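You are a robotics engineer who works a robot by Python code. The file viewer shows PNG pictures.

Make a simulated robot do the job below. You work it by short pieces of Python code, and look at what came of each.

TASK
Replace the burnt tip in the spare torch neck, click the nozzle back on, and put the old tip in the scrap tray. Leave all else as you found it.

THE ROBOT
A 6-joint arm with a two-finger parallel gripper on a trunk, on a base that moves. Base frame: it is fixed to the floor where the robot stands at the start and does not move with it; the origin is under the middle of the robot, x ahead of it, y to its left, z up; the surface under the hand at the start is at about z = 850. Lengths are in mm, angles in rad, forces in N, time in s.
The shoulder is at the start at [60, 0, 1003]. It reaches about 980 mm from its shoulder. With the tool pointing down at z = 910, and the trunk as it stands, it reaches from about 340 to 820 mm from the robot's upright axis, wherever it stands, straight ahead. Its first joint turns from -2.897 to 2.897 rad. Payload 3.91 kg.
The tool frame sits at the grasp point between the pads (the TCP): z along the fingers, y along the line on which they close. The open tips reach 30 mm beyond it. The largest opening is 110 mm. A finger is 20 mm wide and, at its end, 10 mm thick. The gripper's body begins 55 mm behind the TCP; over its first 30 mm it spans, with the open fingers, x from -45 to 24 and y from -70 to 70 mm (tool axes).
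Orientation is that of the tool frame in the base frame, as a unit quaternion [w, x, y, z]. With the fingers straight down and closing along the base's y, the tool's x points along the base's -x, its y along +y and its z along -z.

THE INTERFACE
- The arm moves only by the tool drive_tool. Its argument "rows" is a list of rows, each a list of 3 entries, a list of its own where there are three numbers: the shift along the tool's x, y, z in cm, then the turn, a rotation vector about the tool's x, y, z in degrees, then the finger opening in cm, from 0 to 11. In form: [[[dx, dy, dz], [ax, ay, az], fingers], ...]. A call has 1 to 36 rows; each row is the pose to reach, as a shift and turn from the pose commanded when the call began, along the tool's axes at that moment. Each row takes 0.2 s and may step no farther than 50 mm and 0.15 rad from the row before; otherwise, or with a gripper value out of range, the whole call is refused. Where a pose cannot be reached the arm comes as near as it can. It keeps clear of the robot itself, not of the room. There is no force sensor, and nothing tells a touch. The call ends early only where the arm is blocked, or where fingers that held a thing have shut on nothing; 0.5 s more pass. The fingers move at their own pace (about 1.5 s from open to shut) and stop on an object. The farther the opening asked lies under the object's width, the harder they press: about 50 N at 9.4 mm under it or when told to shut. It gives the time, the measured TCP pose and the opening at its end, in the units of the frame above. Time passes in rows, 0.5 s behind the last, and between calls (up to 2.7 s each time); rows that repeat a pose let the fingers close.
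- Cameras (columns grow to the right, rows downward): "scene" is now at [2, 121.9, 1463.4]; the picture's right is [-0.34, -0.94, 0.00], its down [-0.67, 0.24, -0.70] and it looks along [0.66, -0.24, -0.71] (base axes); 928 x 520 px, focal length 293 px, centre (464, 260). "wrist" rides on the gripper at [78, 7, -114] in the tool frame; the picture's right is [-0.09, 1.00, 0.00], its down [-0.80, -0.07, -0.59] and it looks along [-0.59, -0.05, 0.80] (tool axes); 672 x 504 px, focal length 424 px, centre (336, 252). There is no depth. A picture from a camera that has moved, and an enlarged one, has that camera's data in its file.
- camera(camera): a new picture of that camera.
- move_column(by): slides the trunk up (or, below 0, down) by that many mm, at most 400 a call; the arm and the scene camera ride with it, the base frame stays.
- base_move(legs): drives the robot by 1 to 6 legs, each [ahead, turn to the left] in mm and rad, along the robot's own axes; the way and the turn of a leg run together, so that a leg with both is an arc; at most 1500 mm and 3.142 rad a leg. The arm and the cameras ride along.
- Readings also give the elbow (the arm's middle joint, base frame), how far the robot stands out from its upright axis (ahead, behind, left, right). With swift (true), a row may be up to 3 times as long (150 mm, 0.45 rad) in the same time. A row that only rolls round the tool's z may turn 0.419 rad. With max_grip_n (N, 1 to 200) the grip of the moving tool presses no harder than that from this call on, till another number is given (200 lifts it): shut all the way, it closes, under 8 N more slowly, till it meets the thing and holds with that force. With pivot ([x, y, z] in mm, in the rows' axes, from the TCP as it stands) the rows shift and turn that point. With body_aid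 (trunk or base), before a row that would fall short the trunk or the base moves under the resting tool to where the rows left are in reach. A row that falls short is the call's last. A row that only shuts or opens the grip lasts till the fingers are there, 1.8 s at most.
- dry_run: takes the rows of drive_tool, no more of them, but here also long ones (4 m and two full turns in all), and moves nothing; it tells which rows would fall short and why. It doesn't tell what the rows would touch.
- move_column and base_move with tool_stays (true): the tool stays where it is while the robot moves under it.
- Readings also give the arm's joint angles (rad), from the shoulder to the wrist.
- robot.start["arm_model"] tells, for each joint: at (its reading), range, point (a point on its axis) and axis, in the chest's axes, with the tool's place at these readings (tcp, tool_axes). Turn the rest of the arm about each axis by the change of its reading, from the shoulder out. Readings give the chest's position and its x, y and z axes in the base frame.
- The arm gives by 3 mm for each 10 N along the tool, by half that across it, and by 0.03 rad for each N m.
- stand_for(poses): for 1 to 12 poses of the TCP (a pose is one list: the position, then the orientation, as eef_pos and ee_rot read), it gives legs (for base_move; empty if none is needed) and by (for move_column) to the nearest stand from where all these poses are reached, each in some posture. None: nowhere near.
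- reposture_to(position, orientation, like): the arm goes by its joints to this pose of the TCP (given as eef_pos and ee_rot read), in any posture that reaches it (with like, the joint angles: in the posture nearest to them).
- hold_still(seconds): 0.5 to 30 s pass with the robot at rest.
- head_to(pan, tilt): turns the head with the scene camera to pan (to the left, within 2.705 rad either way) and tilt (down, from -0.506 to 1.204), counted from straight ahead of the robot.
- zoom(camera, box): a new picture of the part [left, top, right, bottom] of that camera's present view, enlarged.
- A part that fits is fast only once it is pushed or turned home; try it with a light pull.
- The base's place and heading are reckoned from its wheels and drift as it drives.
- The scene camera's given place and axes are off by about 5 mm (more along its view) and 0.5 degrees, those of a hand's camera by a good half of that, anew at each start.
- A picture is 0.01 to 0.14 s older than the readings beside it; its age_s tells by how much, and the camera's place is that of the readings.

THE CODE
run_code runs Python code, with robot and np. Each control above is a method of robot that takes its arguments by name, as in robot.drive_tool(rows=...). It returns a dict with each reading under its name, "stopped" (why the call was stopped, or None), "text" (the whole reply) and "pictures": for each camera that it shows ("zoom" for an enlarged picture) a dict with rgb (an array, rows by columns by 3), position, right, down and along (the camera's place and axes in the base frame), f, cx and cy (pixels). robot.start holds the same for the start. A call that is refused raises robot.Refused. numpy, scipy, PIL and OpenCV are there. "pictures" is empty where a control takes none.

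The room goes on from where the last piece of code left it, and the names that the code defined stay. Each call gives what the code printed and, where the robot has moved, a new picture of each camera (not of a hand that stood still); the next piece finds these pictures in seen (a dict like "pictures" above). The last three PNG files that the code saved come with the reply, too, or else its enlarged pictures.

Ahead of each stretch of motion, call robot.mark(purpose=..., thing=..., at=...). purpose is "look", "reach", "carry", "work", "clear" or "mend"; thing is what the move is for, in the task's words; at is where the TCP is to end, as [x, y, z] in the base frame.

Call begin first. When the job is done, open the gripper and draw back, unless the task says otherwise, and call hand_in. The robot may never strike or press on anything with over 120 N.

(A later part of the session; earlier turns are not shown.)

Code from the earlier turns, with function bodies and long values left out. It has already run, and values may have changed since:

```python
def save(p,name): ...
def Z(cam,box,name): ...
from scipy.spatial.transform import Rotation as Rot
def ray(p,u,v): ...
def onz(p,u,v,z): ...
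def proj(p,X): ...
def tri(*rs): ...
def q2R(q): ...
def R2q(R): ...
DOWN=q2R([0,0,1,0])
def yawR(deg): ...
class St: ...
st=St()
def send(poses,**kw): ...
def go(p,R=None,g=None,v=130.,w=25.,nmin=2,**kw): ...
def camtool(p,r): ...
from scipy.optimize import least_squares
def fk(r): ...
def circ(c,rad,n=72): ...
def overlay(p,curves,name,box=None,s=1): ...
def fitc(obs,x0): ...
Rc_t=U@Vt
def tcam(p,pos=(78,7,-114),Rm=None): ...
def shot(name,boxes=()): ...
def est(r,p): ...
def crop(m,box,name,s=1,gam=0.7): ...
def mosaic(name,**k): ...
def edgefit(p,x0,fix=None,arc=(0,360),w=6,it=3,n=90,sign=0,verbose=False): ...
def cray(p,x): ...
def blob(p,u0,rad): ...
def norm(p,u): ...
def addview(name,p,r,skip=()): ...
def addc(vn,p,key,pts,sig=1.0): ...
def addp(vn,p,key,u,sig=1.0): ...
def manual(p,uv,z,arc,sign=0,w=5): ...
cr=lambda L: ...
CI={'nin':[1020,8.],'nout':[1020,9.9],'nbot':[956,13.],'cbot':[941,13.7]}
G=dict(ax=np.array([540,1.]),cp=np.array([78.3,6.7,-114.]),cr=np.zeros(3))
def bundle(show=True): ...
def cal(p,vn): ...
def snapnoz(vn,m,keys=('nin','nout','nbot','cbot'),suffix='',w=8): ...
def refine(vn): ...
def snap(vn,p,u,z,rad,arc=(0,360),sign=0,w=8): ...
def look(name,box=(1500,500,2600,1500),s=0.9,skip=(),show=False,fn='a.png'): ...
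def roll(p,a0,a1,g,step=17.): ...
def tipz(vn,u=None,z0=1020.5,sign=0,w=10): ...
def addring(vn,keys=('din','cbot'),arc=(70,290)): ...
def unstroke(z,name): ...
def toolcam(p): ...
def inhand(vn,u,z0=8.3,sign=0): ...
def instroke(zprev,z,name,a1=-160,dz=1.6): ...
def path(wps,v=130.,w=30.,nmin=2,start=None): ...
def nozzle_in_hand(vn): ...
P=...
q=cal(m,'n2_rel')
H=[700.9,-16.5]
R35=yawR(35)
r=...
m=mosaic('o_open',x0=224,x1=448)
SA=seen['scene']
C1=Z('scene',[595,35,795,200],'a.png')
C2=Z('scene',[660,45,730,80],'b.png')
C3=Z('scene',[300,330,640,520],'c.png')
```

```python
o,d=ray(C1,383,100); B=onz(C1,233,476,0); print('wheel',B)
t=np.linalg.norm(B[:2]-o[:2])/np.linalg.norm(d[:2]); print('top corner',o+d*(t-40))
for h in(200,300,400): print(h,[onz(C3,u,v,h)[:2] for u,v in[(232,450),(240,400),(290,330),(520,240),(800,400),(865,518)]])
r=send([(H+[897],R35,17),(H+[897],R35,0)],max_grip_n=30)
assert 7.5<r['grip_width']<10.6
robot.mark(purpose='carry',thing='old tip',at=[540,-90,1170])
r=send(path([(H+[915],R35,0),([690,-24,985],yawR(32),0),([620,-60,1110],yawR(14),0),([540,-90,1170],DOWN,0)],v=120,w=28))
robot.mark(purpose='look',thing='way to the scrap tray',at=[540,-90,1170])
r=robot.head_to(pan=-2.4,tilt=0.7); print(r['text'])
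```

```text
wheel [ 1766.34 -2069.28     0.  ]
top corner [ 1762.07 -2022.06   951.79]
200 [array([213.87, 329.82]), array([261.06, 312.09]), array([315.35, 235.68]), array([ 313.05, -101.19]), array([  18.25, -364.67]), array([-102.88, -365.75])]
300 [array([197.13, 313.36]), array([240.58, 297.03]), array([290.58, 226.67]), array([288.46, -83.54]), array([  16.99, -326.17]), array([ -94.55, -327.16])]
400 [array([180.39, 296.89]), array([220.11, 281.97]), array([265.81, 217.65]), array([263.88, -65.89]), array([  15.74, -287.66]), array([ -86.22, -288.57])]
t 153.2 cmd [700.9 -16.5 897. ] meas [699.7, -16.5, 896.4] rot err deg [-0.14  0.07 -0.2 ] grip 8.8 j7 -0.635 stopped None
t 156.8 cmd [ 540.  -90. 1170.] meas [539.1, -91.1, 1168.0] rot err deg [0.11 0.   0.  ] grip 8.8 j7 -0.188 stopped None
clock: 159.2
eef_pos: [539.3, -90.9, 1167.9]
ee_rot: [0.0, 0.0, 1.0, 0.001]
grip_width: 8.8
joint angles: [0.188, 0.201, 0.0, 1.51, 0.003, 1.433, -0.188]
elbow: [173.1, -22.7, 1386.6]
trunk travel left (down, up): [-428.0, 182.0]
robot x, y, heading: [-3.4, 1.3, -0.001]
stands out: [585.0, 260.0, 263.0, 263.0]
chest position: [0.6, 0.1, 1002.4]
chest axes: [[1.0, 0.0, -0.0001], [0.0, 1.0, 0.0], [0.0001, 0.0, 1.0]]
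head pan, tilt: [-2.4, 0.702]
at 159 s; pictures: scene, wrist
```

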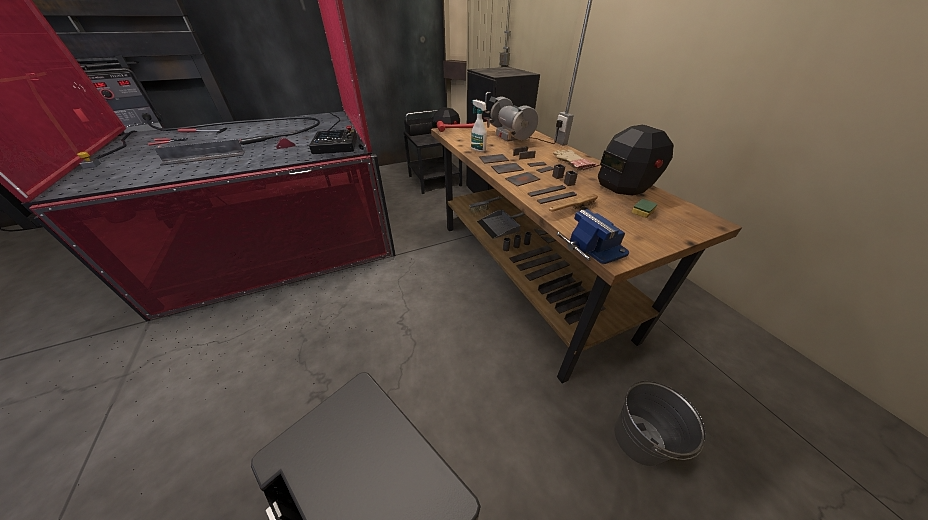

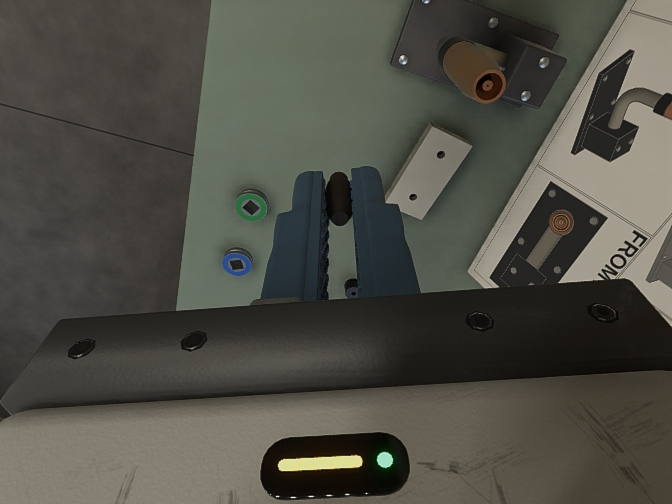

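```python
SB=seen['scene']; print(SB['position'])
for n,u,v,z in[('bucket',640,445,0),('bucketnear',625,455,0),('benchleg',562,382,0),('benchcorner',612,278,850),('screen',147,320,0),('screen',395,255,0),('wall',928,435,0),('wall',690,281,0)]:
    print(n,onz(SB,u,v,z))
Z('scene',[400,80,750,300],'a.png'); Z('scene',[20,60,400,230],'b.png'); Z('scene',[440,180,640,340],'c.png')
```

```text
[-141.    90.8 1471.5]
bucket [-1014.53   354.22     0.  ]
bucketnear [-929.98  319.05    0.  ]
benchleg [-1045.19   -43.85     0.  ]
benchcorner [-927.77  -14.11  850.  ]
screen [  343.23 -2158.03     0.  ]
screen [-1103.07 -1532.81     0.  ]
wall [-1943.66  1309.39     0.  ]
wall [-2350.8    267.53     0.  ]
at 159 s; pictures: a.png, b.png, c.png
```

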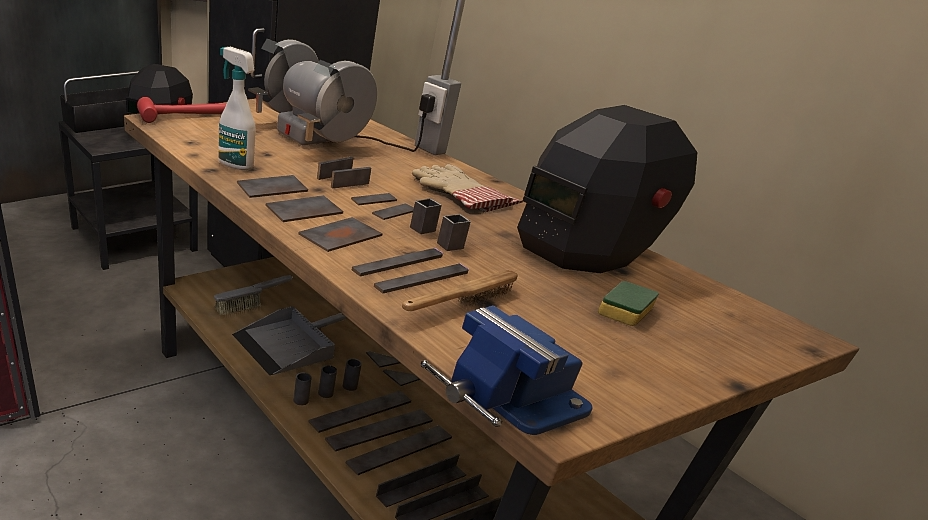

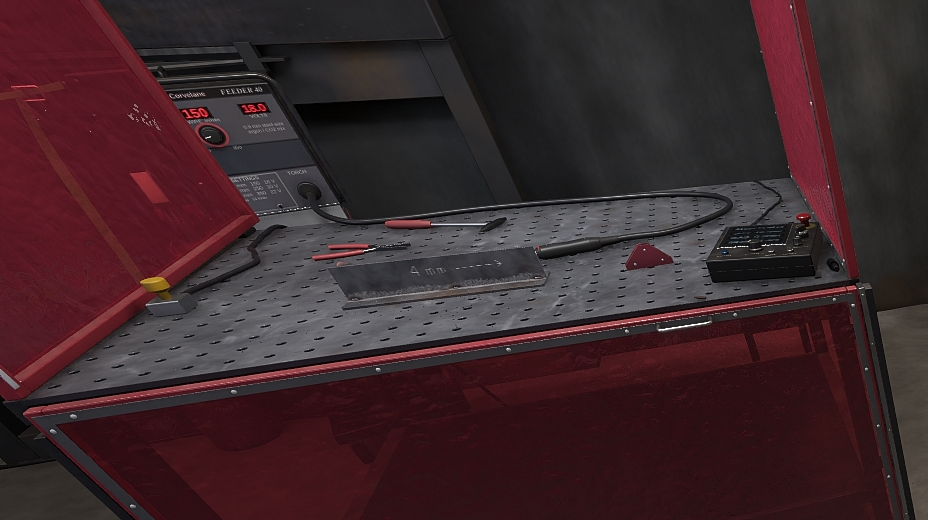

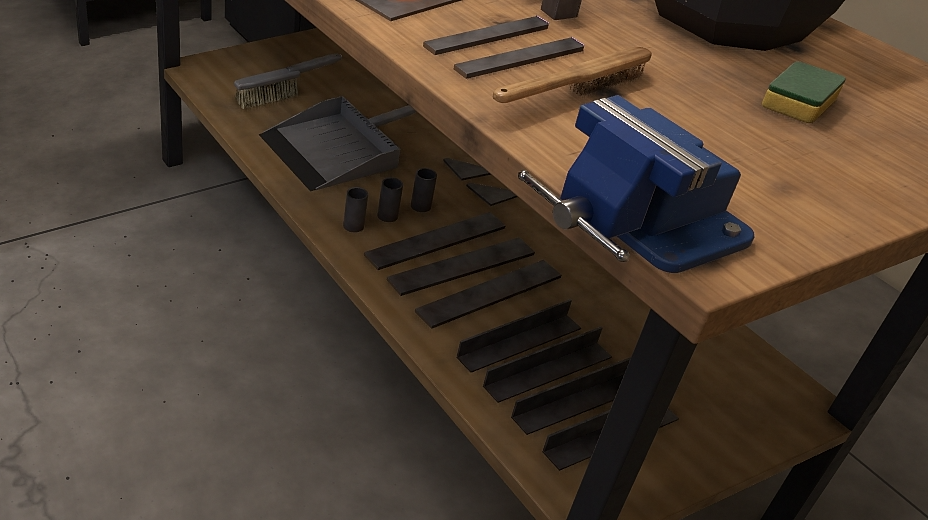

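```python
T=onz(C2,280,275,940); print('tray',T)
def sim(legs,s=(-3.4,1.3,0)):
    x,y,h=s; pts=[]
    for a,t in legs:
        for i in range(50):
            h+=t/100; x+=a/50*np.cos(h); y+=a/50*np.sin(h); h+=t/100; pts.append((x,y,h))
    return np.array(pts)
hd=-0.40; f_=np.array([np.cos(hd),np.sin(hd)]); l_=np.array([-f_[1],f_[0]])
goal=T[:2]-900*f_+60*l_
mk=lambda x:[[-150,0],[-170,-1.16],[x[0],0],[x[1],1.16+hd]]
s=least_squares(lambda x:sim(mk(x))[-1,:2]-goal,[1000,1300]); legs=[[float(a),float(b)] for a,b in mk(s.x)]; print(legs,goal)
tr=sim(legs)
for n,c in[('table corner',(226,-88)),('bench',(-928,-14)),('booth',(343,-2158)),('table edge',(868,-360)),('cabinet',(1740,-2030))]:
    dd=[]
    for x,y,h in tr[50:]:
        v=np.array(c)-[x,y]; a=abs(v@[np.cos(h),np.sin(h)])-265; b=abs(v@[-np.sin(h),np.cos(h)])-265; dd.append(np.hypot(max(a,0),max(b,0)))
    print(n,round(min(dd)))
robot.mark(purpose='look',thing='scrap tray',at=[540,-90,1170])
robot.head_to(pan=-0.15,tilt=0.62)
robot.mark(purpose='carry',thing='old tip',at=[float(T[0]),float(T[1]),985])
r=robot.base_move(legs=legs); print(r['text'])
```

```text
tray [ 1843.36 -2224.97   940.  ]
[[-150.0, 0.0], [-170.0, -1.16], [1144.7241214083297, 0.0], [1251.4176671750681, 0.7599999999999999]] [ 1037.77 -1819.23]
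table corner 120
bench 302
booth 357
table edge 615
cabinet 464
clock: 181.0
eef_pos: [1503.7, -2110.6, 1168.8]
ee_rot: [-0.001, 0.195, 0.981, 0.002]
grip_width: 8.8
joint angles: [0.187, 0.201, 0.0, 1.51, 0.002, 1.433, -0.188]
elbow: [1194.4, -1907.9, 1387.8]
trunk travel left (down, up): [-428.0, 182.0]
robot x, y, heading: [1037.7, -1820.1, -0.391]
stands out: [586.0, 260.0, 263.0, 263.0]
chest position: [1041.6, -1820.5, 1002.7]
chest axes: [[0.9232, -0.3844, -0.0007], [0.3844, 0.9232, 0.0], [0.0006, -0.0002, 1.0]]
head pan, tilt: [-0.15, 0.621]
cut short: leg 4
at 181 s; pictures: scene, wrist
```

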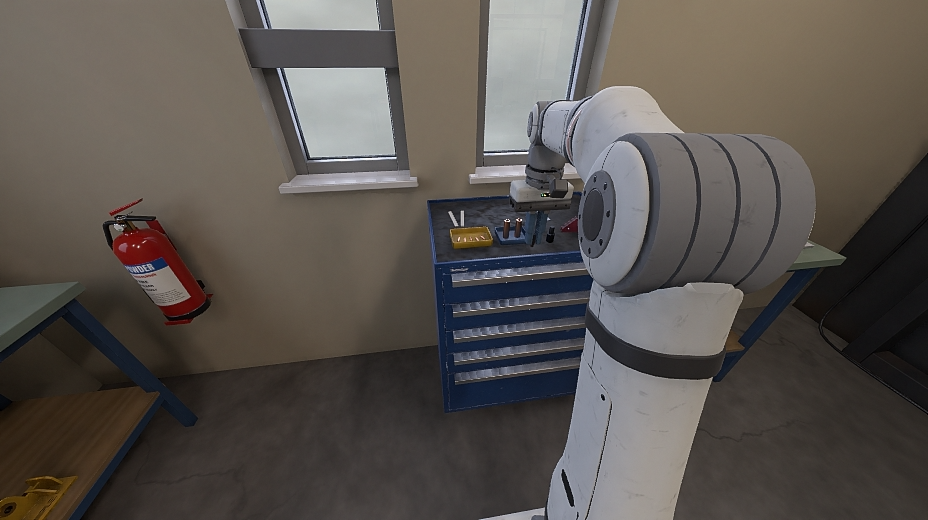

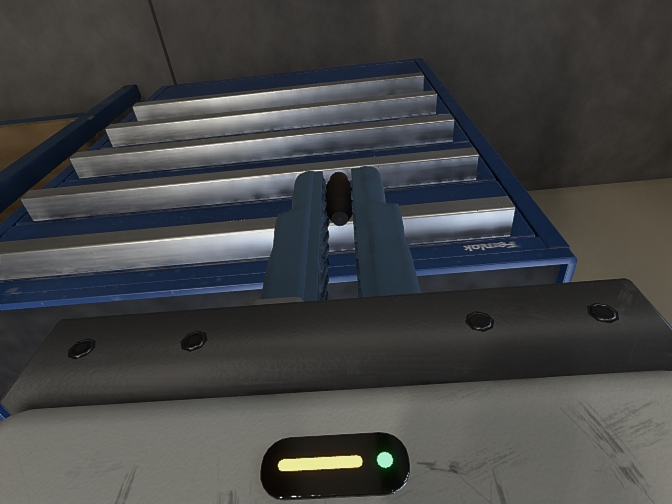

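```python
print(r['stopped']); rb=r; SC=seen['scene']; WC=seen['wrist']
D1=Z('scene',[430,205,550,272],'a.png')
D2=Z('wrist',[450,190,618,316],'b.png')
D3=Z('scene',[445,220,500,252],'c.png')
```

```text
None
at 181 s; pictures: a.png, b.png, c.png
```

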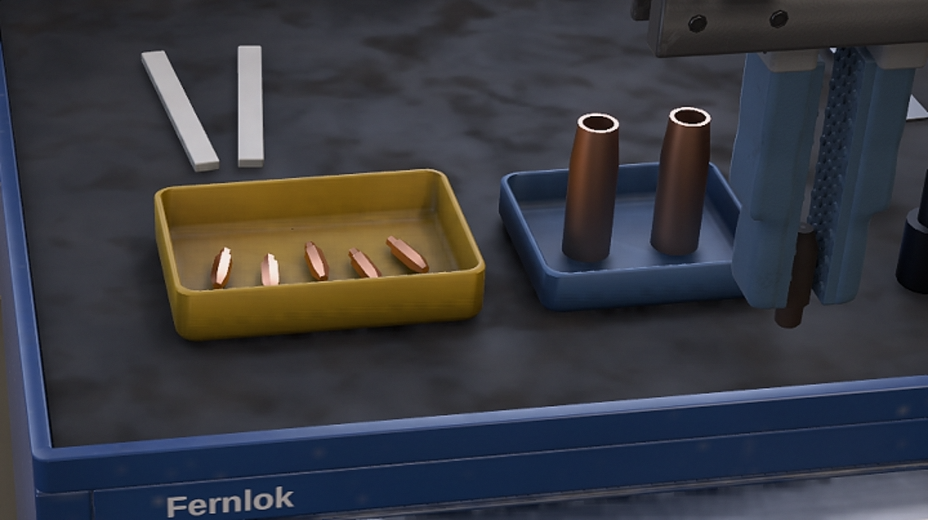

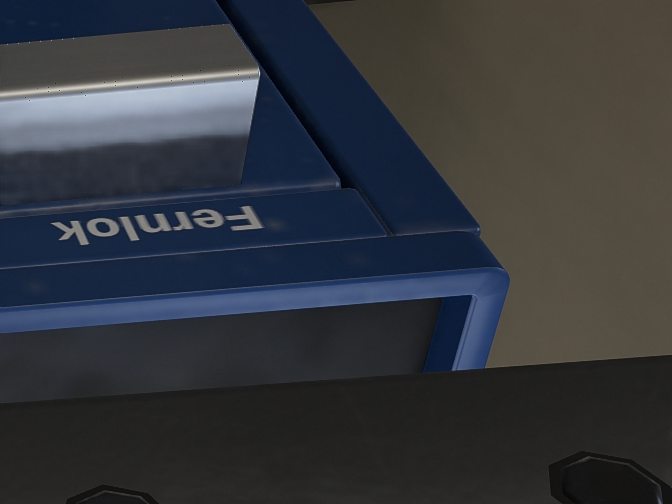

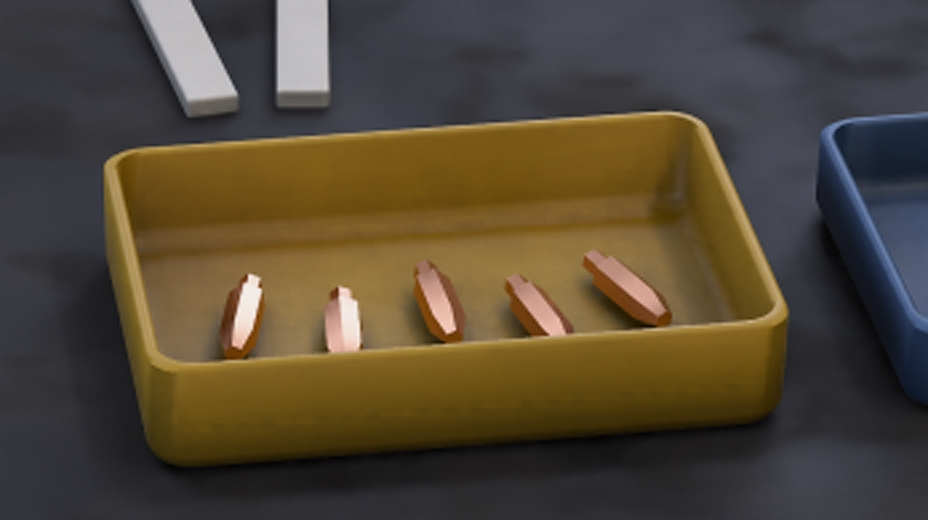

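```python
robot.mark(purpose='look',thing='scrap tray',at=rb['eef_pos'])
r=robot.head_to(pan=1.55,tilt=0.55)
```

```text
at 183 s; pictures: scene, wrist
```

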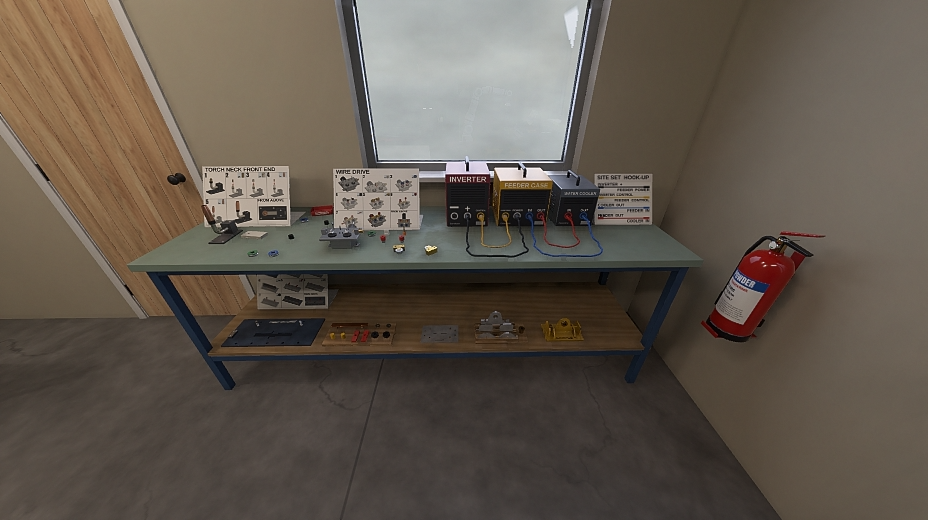

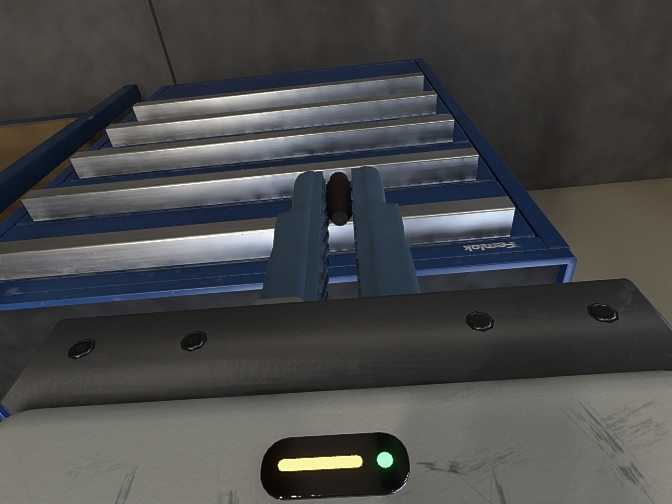

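```python
SD=seen['scene']
E1=Z('scene',[190,155,390,275],'a.png')
E2=Z('scene',[283,193,347,229],'b.png')
E3=Z('scene',[210,270,610,360],'c.png')
for n,u,v,z in[('red',322,213,850),('corner',127,264,850),('cornerR',702,260,850),('legL',229,389,0)]: print(n,onz(SD,u,v,z))
```

```text
red [962.01 162.44 850.  ]
corner [224.52 -95.07 850.  ]
cornerR [ 2385.73 -1021.47   850.  ]
legL [270.95 -88.7    0.  ]
at 183 s; pictures: a.png, b.png, c.png
```

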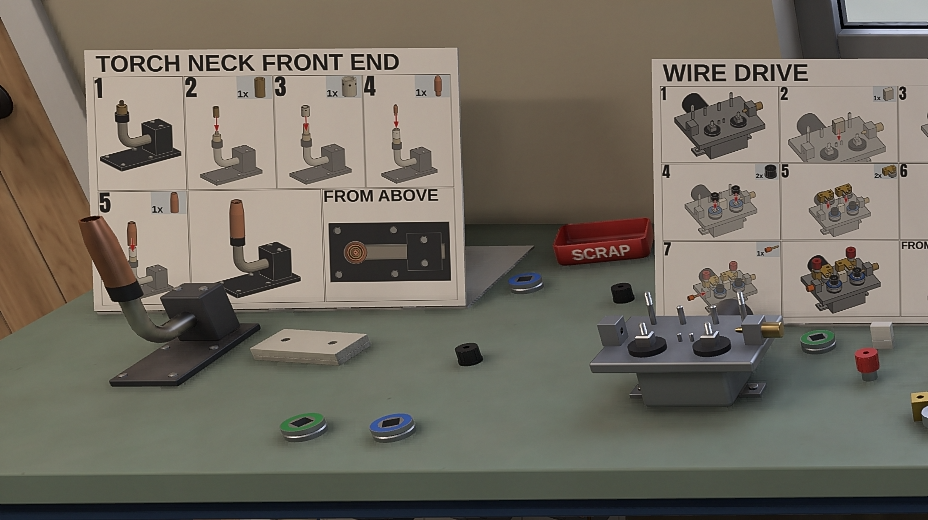

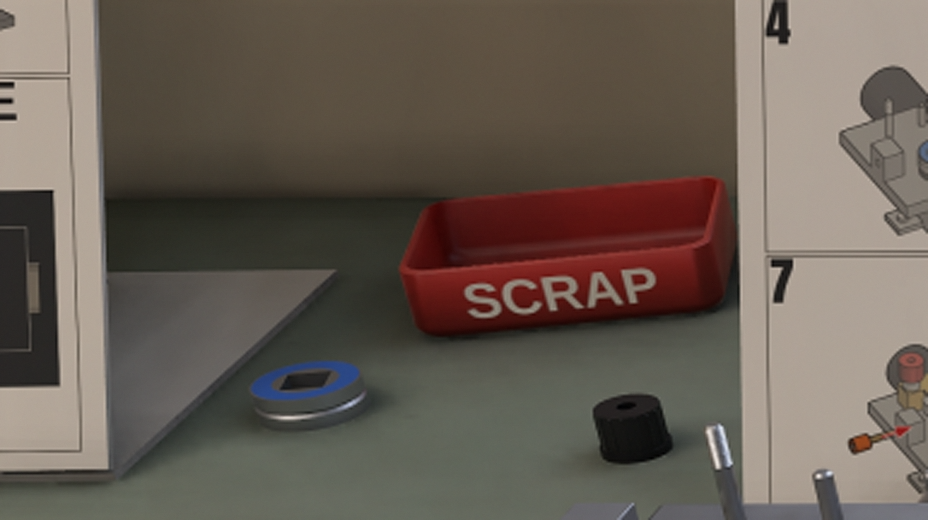

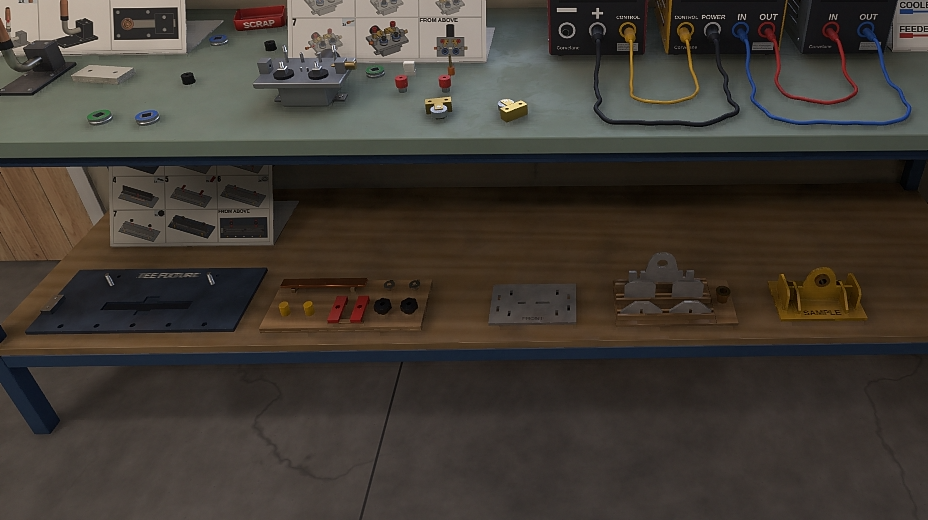

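```python
a=onz(SD,127,264,850)[:2]; b=onz(SD,702,260,850)[:2]; sv=(b-a)/np.linalg.norm(b-a); nv=np.array([-sv[1],sv[0]]); print(sv,np.arctan2(nv[1],nv[0]))
sn=lambda X:np.array([X[:2]@sv,X[:2]@nv]+list(X[2:]))
xy=lambda s,n:s*sv+n*nv
for nme,p,u,v,z in[('edge',E1,0,475,850),('edge',E1,928,468,850),('tray bl',E2,422,335,850),('tray br',E2,718,308,850),('rim fl',E2,400,268,880),('rim fr',E2,708,245,880),('rim bl',E2,428,202,880),('rim br',E2,724,177,880),('back edge',E2,300,198,850),('sheet1 br',E1,466,305,850),('sheet1 foot',E2,337,270,850),('sheet2 bl',E1,657,314,850),('nozzle top',E1,92,219,1022.5),('roller',E2,308,405,850),('knob',E2,635,447,850)]:
    print(nme,sn(onz(p,u,v,z)))
print('true nozzle',sn(np.r_[G['ax'],1022.5]))
for nme,u,v,ub,vb in[('sheet1 top',457,48,466,305),('sheet2 top',652,60,657,314)]:
    s0=sn(onz(E1,ub,vb,850))[0]; o,d=ray(E1,u,v); t=(s0-o[:2]@sv)/(d[:2]@sv); print(nme,sn(o+d*t))
print('sheet1 top tri',sn(tri(ray(E1,457,48),ray(SA,332,142))[0]),'sheet2 top tri',sn(tri(ray(E1,652,60),ray(SA,375,111))[0]))
print('robot',sn(np.array([1037.7,-1820.1])),'cabinet corner',sn(tri(ray(D1,33,455),ray(D2,505,272))[0]))
```

```text
[ 0.92 -0.39] 1.1658419272758804
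edge [474.2   -6.61 850.  ]
edge [1336.84   -5.71  850.  ]
tray bl [784.  483.6 850. ]
tray br [886.53 508.47 850.  ]
rim fl [787.01 476.33 880.  ]
rim fr [893.73 497.7  880.  ]
rim bl [768.88 543.48 880.  ]
rim br [873.77 568.71 880.  ]
back edge [673.8  626.16 850.  ]
sheet1 br [724.16 365.18 850.  ]
sheet1 foot [723.06 548.82 850.  ]
sheet2 bl [959.28 337.21 850.  ]
nozzle top [ 487.65  198.37 1022.5 ]
roller [770.02 419.02 850.  ]
knob [903.91 380.48 850.  ]
true nozzle [ 495.32  213.32 1022.5 ]
sheet1 top [ 724.16  509.49 1112.91]
sheet2 top [ 959.28  483.44 1104.87]
sheet1 top tri [ 720.43  518.91 1114.47] sheet2 top tri [ 966.86  468.57 1112.43]
robot [ 1670.85 -1264.06] cabinet corner [ 2391.63 -1135.53   965.35]
at 183 s; pictures: none, as the robot has not moved
```

```python
s0=tuple(rb['robot x, y, heading']); hN=np.arctan2(nv[1],nv[0]); goal=xy(842,-330)
mk=lambda x:[[0,hN+1.05-s0[2]],[x[0],0],[x[1],-1.05],[200,0]]
s=least_squares(lambda x:sim(mk(x),s0)[-1,:2]-goal,[700,400]); legs=[[float(a),float(b)] for a,b in mk(s.x)]; print(legs,goal)
T=xy(838,520)
robot.mark(purpose='look',thing='scrap tray',at=rb['eef_pos'])
robot.head_to(pan=-0.12,tilt=0.62)
robot.mark(purpose='carry',thing='old tip',at=[float(T[0]),float(T[1]),892])
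r=robot.base_move(legs=legs); print(r['text'],r['stopped']); rb2=r
F1=Z('scene',[380,170,560,330],'a.png')
```

```text
[[0.0, 2.6068419272758803], [696.9120856024998, 0.0], [468.8084584555515, -1.05], [200.0, 0.0]] [ 643.89 -635.04]
clock: 201.6
eef_pos: [901.0, -154.5, 1168.0]
ee_rot: [0.0, -0.552, 0.834, 0.002]
grip_width: 8.8
joint angles: [0.188, 0.199, 0.0, 1.511, 0.003, 1.431, -0.188]
elbow: [694.1, -465.2, 1387.0]
trunk travel left (down, up): [-428.0, 182.0]
robot x, y, heading: [605.8, -617.1, 1.166]
stands out: [585.0, 260.0, 263.0, 263.0]
chest position: [606.4, -615.9, 1003.4]
chest axes: [[0.3902, 0.9207, -0.0001], [-0.9207, 0.3902, -0.0001], [-0.0001, 0.0001, 1.0]]
head pan, tilt: [-0.122, 0.621]
cut short: leg 3 None
at 202 s; pictures: scene, wrist, a.png
```

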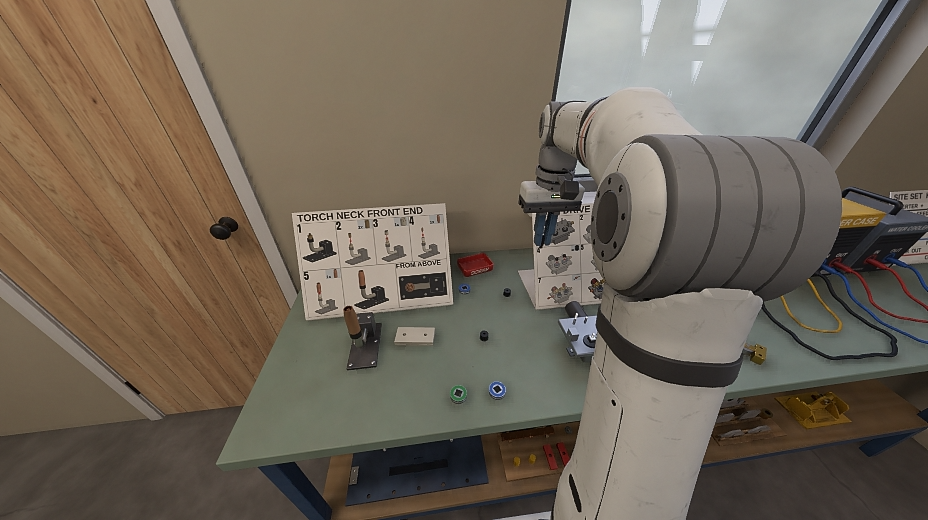

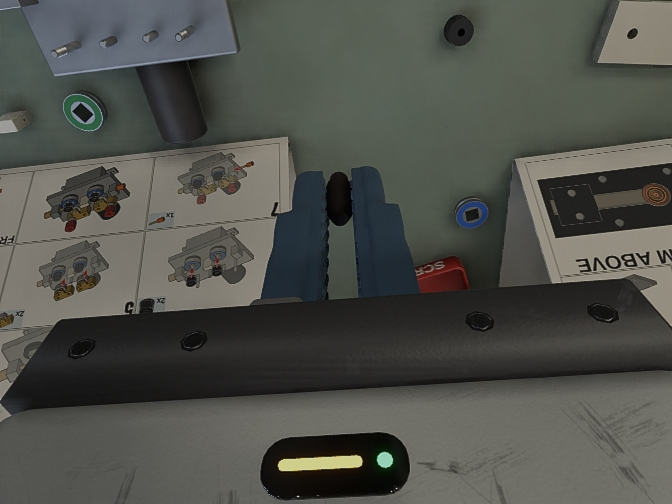

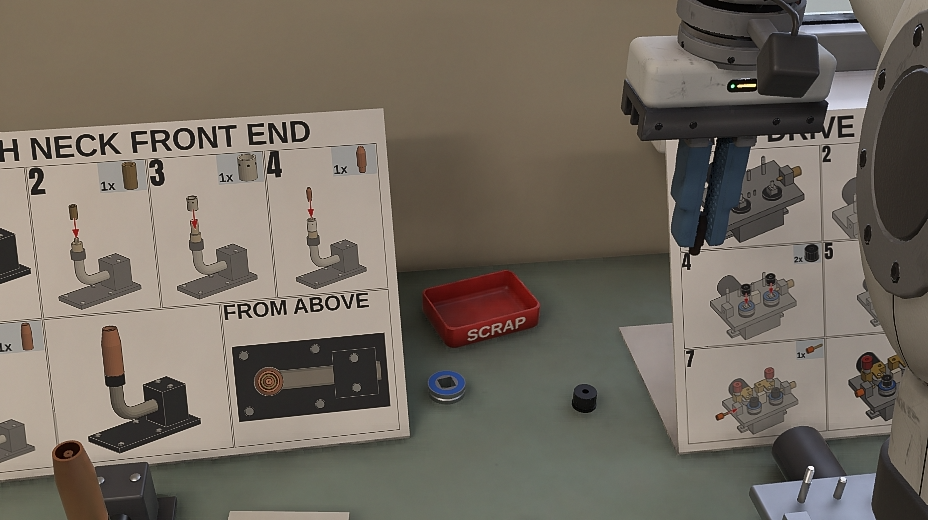

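```python
SE=seen['scene']; m=mosaic('tr0',x0=224); m['r']={a:b for a,b in rb2.items() if a!='pictures'}
def wcal(m):
    r=m['r']; Rc=np.array([m['right'],m['down'],m['along']]).T; R3=Rot.from_matrix(Rc@Rc_t.T)
    p3=m['position']-R3.apply([78.3,6.7,-114]); p2,R2=fk(r); p=(np.array(r['eef_pos'])+p2+p3)/3; R=Rot.concatenate([R2,R3]).mean()
    Qm=R.as_matrix()@G['Rm']; q=dict(m); q.update(position=p+R.apply(G['cp']),right=Qm[:,0],down=Qm[:,1],along=Qm[:,2]); return q,p,R
q,p,R=wcal(m); print(sn(p),np.degrees((R*DOWN.inv()).as_rotvec()))
ch=np.degrees(np.arctan2(rb2['chest axes'][0][1],rb2['chest axes'][0][0])); Rz=Rot.from_euler('z',ch,degrees=True)
st.p=Rz.apply(np.array([540,-90,1170.])-[0.5,0,1002.4])+rb2['chest position']; st.R=yawR(ch); st.r=rb2; print('cmd',sn(st.p),ch)
for nme,u,v,z in[('sheet1 br',514,159,850),('sheet2 bl',288,137,850),('roller top',471,214,862),('knob top',459,33,870),('hole',632.5,33.5,863.4),('tray fl bottom',457,257,850)]: print('w',nme,sn(onz(q,u*6,v*6,z)))
F2=Z('scene',[448,245,504,283],'a.png')
for nme,u,v,z in[('sheet1 br',409,436,850),('sheet2 bl',680,451,850),('roller top',447,382,862),('rim',422,290,878),('rim',509,269,878),('rim',543,303,878),('rim',449,331,878),('tray bl',451,348,850),('back',600,258,850)]: print('s',nme,sn(onz(F1,u,v,z)))
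print('edge',sn(onz(SE,217,464,850)),sn(onz(SE,580,414,850)))
s1=sn(onz(F1,409,436,850))[0]; print('sheet1 top',sn(onz(F1,384,108,1113)))
crop(m,[2400,1400,3000,1850],'b.png',1.4)
```

```text
[ 888.59  212.44 1168.53] [ 0.21  0.02 67.05]
cmd [ 887.8   212.69 1171.  ] 67.0323819638978
w sheet1 br [702.03 343.24 850.  ]
w sheet2 bl [945.26 296.59 850.  ]
w roller top [745.89 402.58 862.  ]
w knob top [778.25 208.54 870.  ]
w hole [620.91 223.61 863.4 ]
w tray fl bottom [753.28 473.78 850.  ]
s sheet1 br [704.34 332.76 850.  ]
s sheet2 bl [950.31 283.87 850.  ]
s roller top [747.24 391.17 862.  ]
s rim [736.23 527.05 878.  ]
s rim [837.24 556.05 878.  ]
s rim [862.14 488.02 878.  ]
s rim [756.57 451.56 878.  ]
s tray bl [759.58 458.21 850.  ]
s back [957.49 606.93 850.  ]
edge [229.17 -37.93 850.  ] [943.17 -29.37 850.  ]
sheet1 top [ 700.7   484.69 1113.  ]
at 202 s; pictures: a.png, b.png
```

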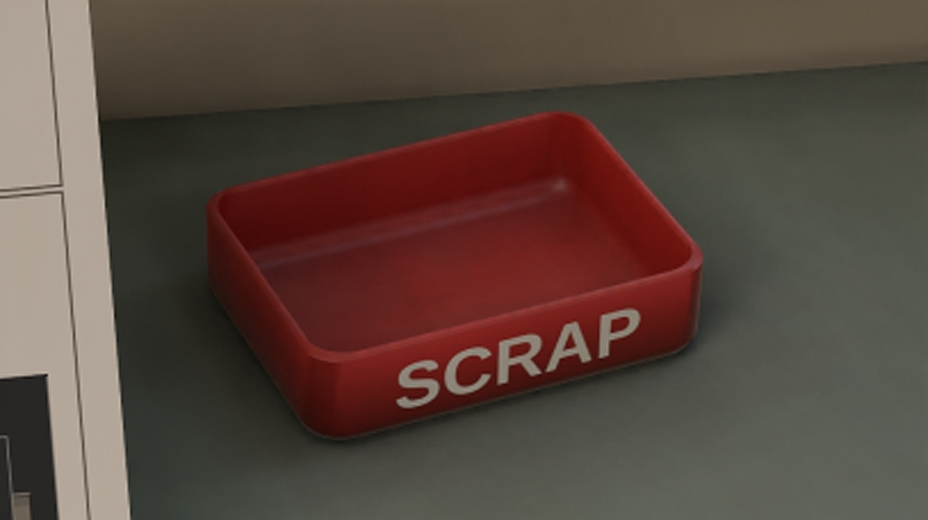

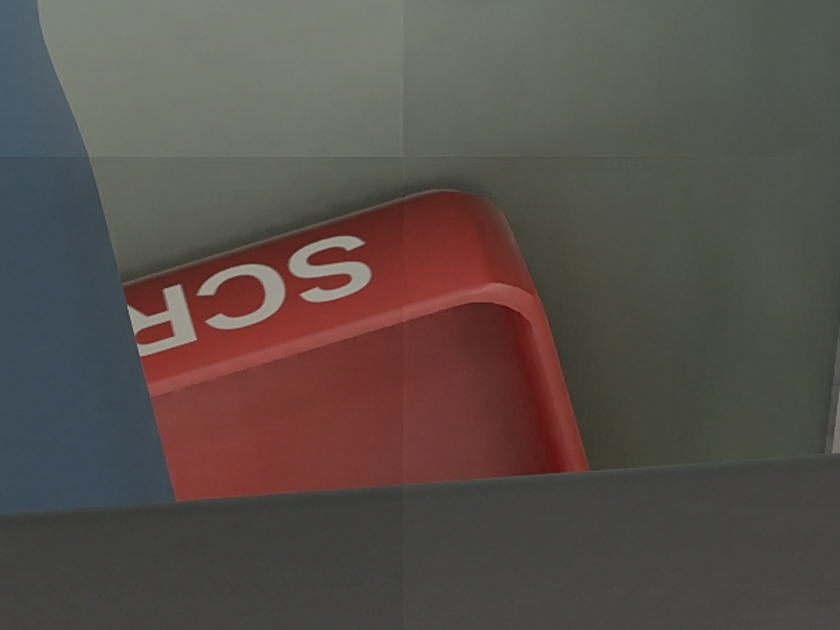

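```python
W=lambda s,n,z:np.r_[xy(s,n),z]
def tiltR(a): return Rot.from_rotvec(np.r_[sv,0]*np.radians(a))*yawR(ch)
print(sn(tiltR(22).apply([0,0,1])))
RT=tiltR(22); bot=W(808,530,855.5); fin=bot-RT.apply([0,0,40.5]); print(sn(fin))
pre=fin+W(0,-14,48)
ps=path([(W(830,330,1125),tiltR(9),0),(W(810,455,1020),tiltR(19),0),(pre,RT,0)],v=115,w=25)
def rowsof(poses): return [[[float(x) for x in st.R.inv().apply(np.array(p)-st.p)/10],[float(x) for x in np.degrees((st.R.inv()*R).as_rotvec())],float(g)/10] for p,R,g in poses]
dr=robot.dry_run(rows=rowsof(ps+[(fin,RT,0)])); print(dr['text'])
```

```text
[ 0.    0.37 -0.93]
[808.   514.83 893.05]
every row is in reach
at 202 s; pictures: scene, wrist
```

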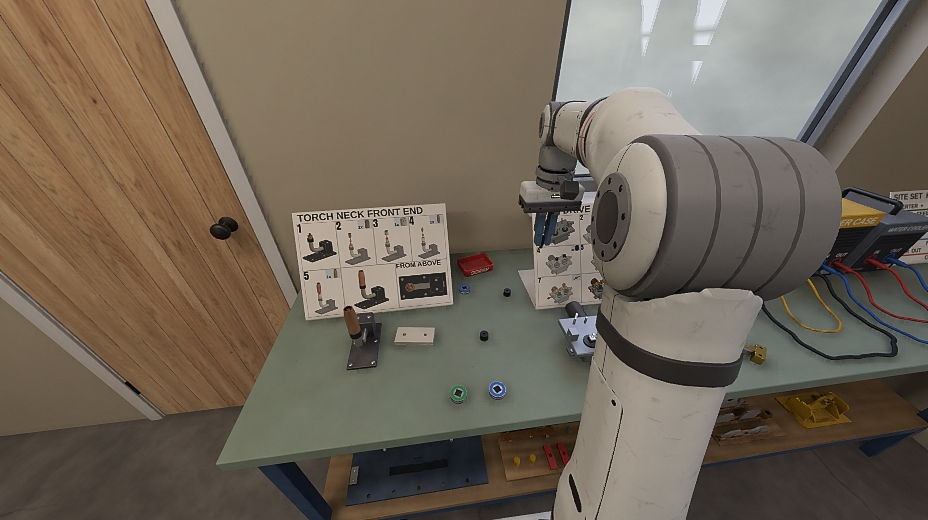

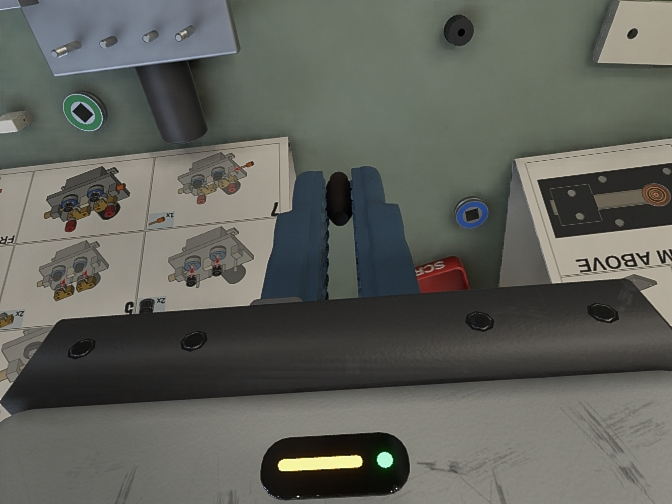

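```python
robot.mark(purpose='carry',thing='old tip',at=[float(x) for x in fin])
r=send(ps)
m=mosaic('tr1'); q,p,R=wcal(m); print(sn(p),sn(st.p)); crop(m,[900,200,3300,1840],'a.png',0.4,0.6)
Z('scene',[420,200,540,310],'b.png')
```

```text
t 205.7 cmd [939.96 141.99 941.05] meas [940.1, 141.0, 938.4] rot err deg [0.14 0.02 0.13] grip 8.8 j7 -0.021 stopped None
[808.56 500.06 939.29] [808.   500.83 941.05]
at 206 s; pictures: scene, wrist, a.png, b.png
```

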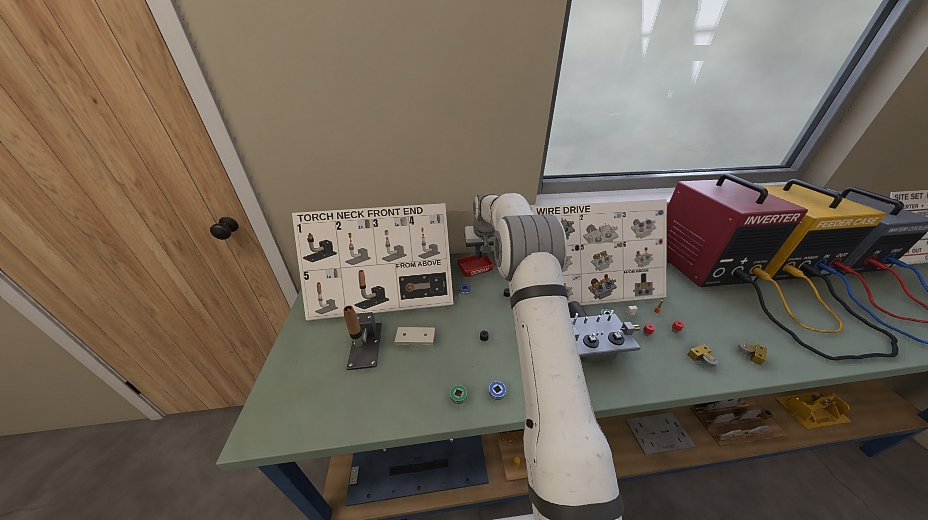

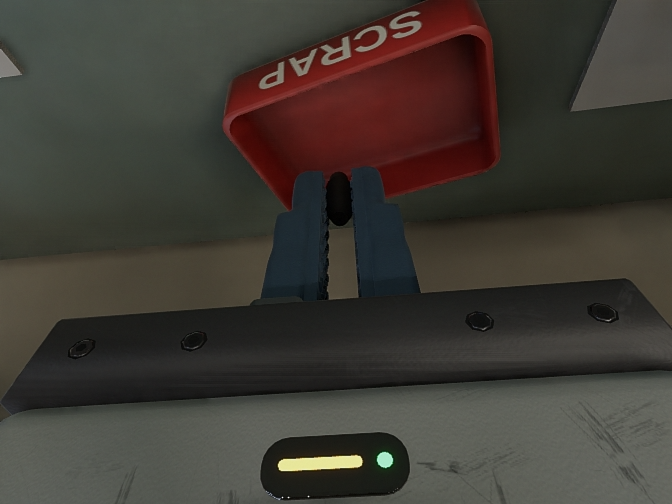

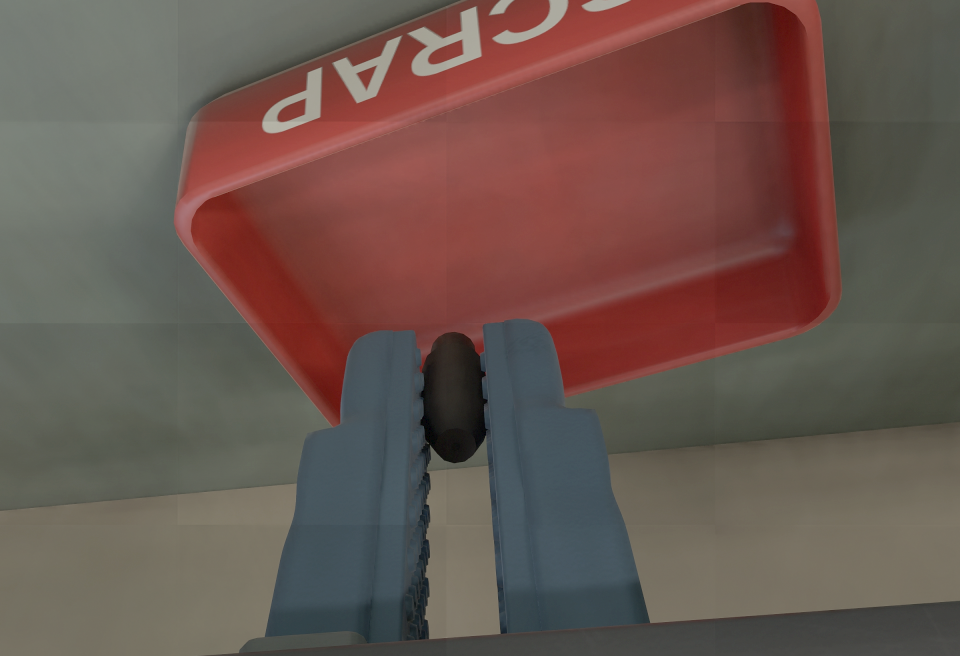

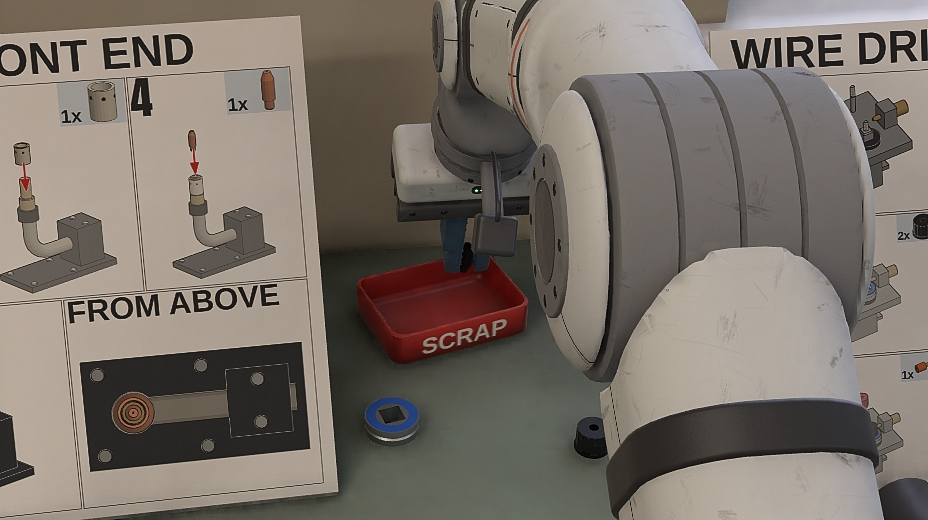

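```python
rim=np.array([sn(onz(q,u*6,v*6,879)) for u,v in[(226,120),(487,27),(496,165)]]); print(rim); cen=(rim[0]+rim[2])/2; print('centre',cen)
e1=(rim[0]-rim[1])[:2]; L1=np.linalg.norm(e1); e1/=L1; e2=np.array([-e1[1],e1[0]]); L2=(rim[2]-rim[1])[:2]@e2; print(L1,L2)
tg=np.array([805.,528.])
cl=[]
for ds in(-22,22):
    for dn in(-22,8):
        v=tg+[ds,dn]-rim[1,:2]; cl.append(min(v@e1,L1-v@e1,v@e2,L2-v@e2))
print('clearances',np.round(cl))
assert min(cl)>7
fin=W(tg[0],tg[1],856.3)-RT.apply([0,0,40.5])
robot.mark(purpose='carry',thing='old tip',at=[float(x) for x in fin])
r=send(path([(fin+W(0,-3,15),RT,0),(fin,RT,0)],v=38))
m=mosaic('tr2',x0=224,x1=560); q,p,R=wcal(m); print(sn(p),sn(st.p)); crop(m,[1344,200,3300,1840],'b.png',0.4,0.6)
robot.mark(purpose='clear',thing='old tip',at=[float(x) for x in fin])
r=send([(fin,RT,20)])
m=mosaic('tr3',x0=224,x1=560); crop(m,[1344,200,3300,1840],'a.png',0.4,0.6)
```

```text
[[852.44 498.88 879.  ]
 [754.15 469.71 879.  ]
 [734.44 538.96 879.  ]]
centre [793.44 518.92 879.  ]
102.52221478332109 71.99070633414587
clearances [27. 17. 14. 14.]
t 207.4 cmd [941.93 154.2  893.85] meas [941.3, 154.8, 893.0] rot err deg [0.14 0.02 0.13] grip 8.8 j7 -0.014 stopped None
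[803.91 512.72 893.95] [805.   512.83 893.85]
t 208.0 cmd [941.93 154.2  893.85] meas [941.4, 153.9, 890.6] rot err deg [0.14 0.02 0.13] grip 20.3 j7 -0.014 stopped None
at 208 s; pictures: scene, wrist, b.png, a.png
```

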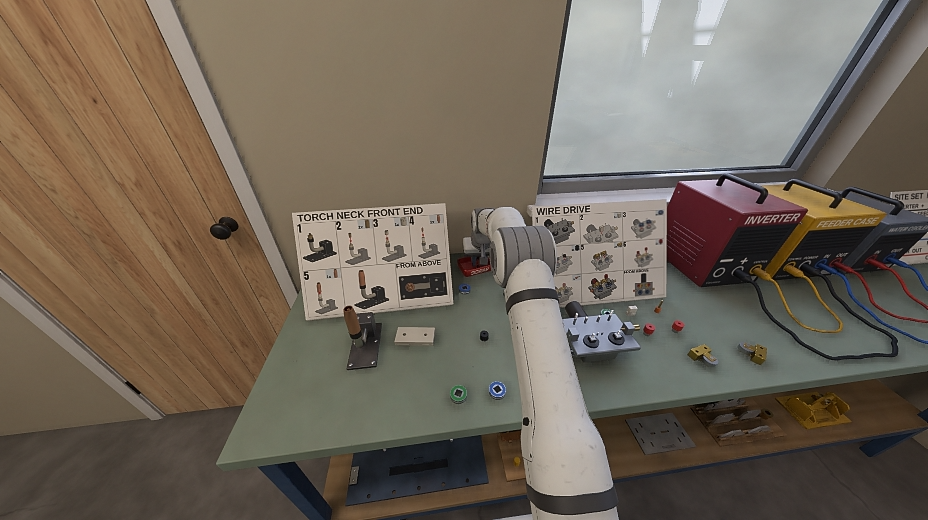

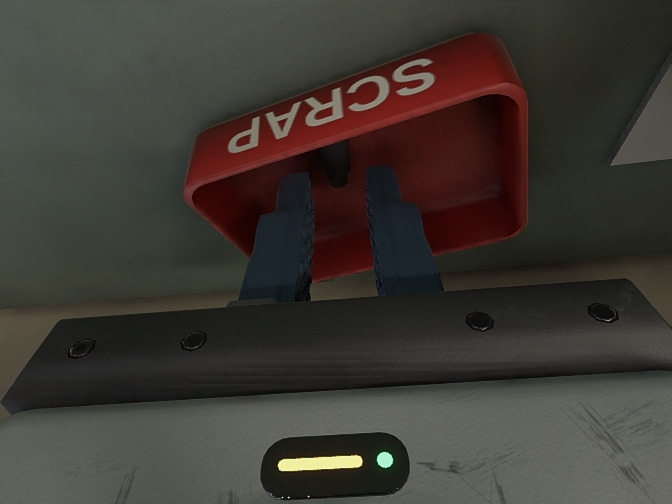

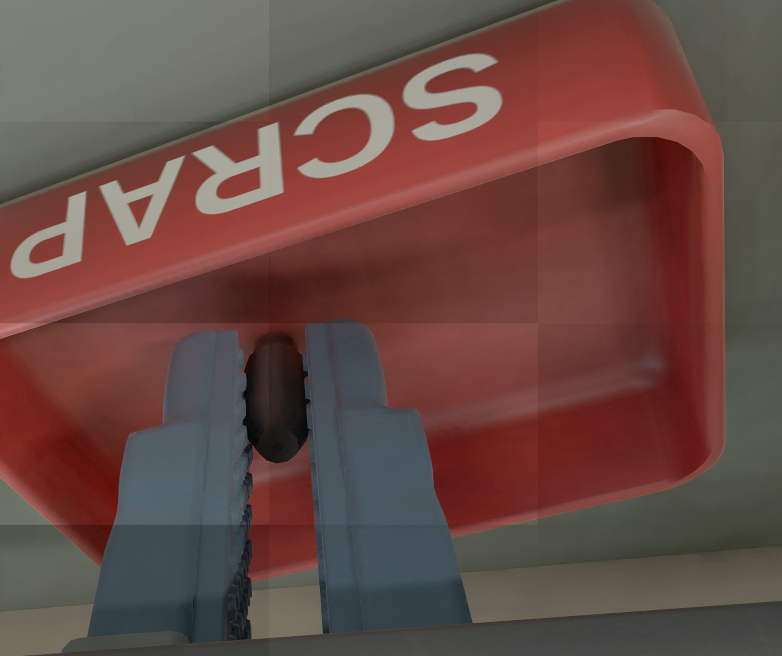

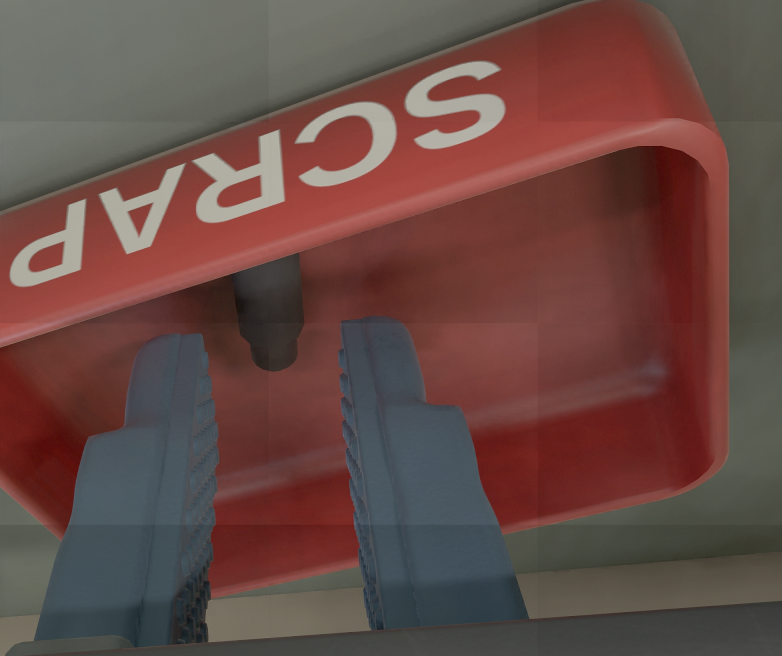

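```python
end=W(822,290,1150)
robot.mark(purpose='clear',thing='old tip',at=[float(x) for x in end])
r=send(path([(fin+W(0,-8,45),RT,22),(W(812,455,1020),tiltR(19),40),(end,tiltR(8),70)],v=115,w=25))
Z('scene',[448,240,512,284],'a.png'); Z('scene',[320,290,450,380],'b.png'); Z('wrist',[260,110,460,260],'c.png')
```

```text
t 211.7 cmd [ 869.77  -57.3  1150.  ] meas [871.9, -58.0, 1147.1] rot err deg [ 0.21  0.05 -0.09] grip 70.3 j7 -0.051 stopped None
at 212 s; pictures: scene, wrist, a.png, b.png, c.png
```

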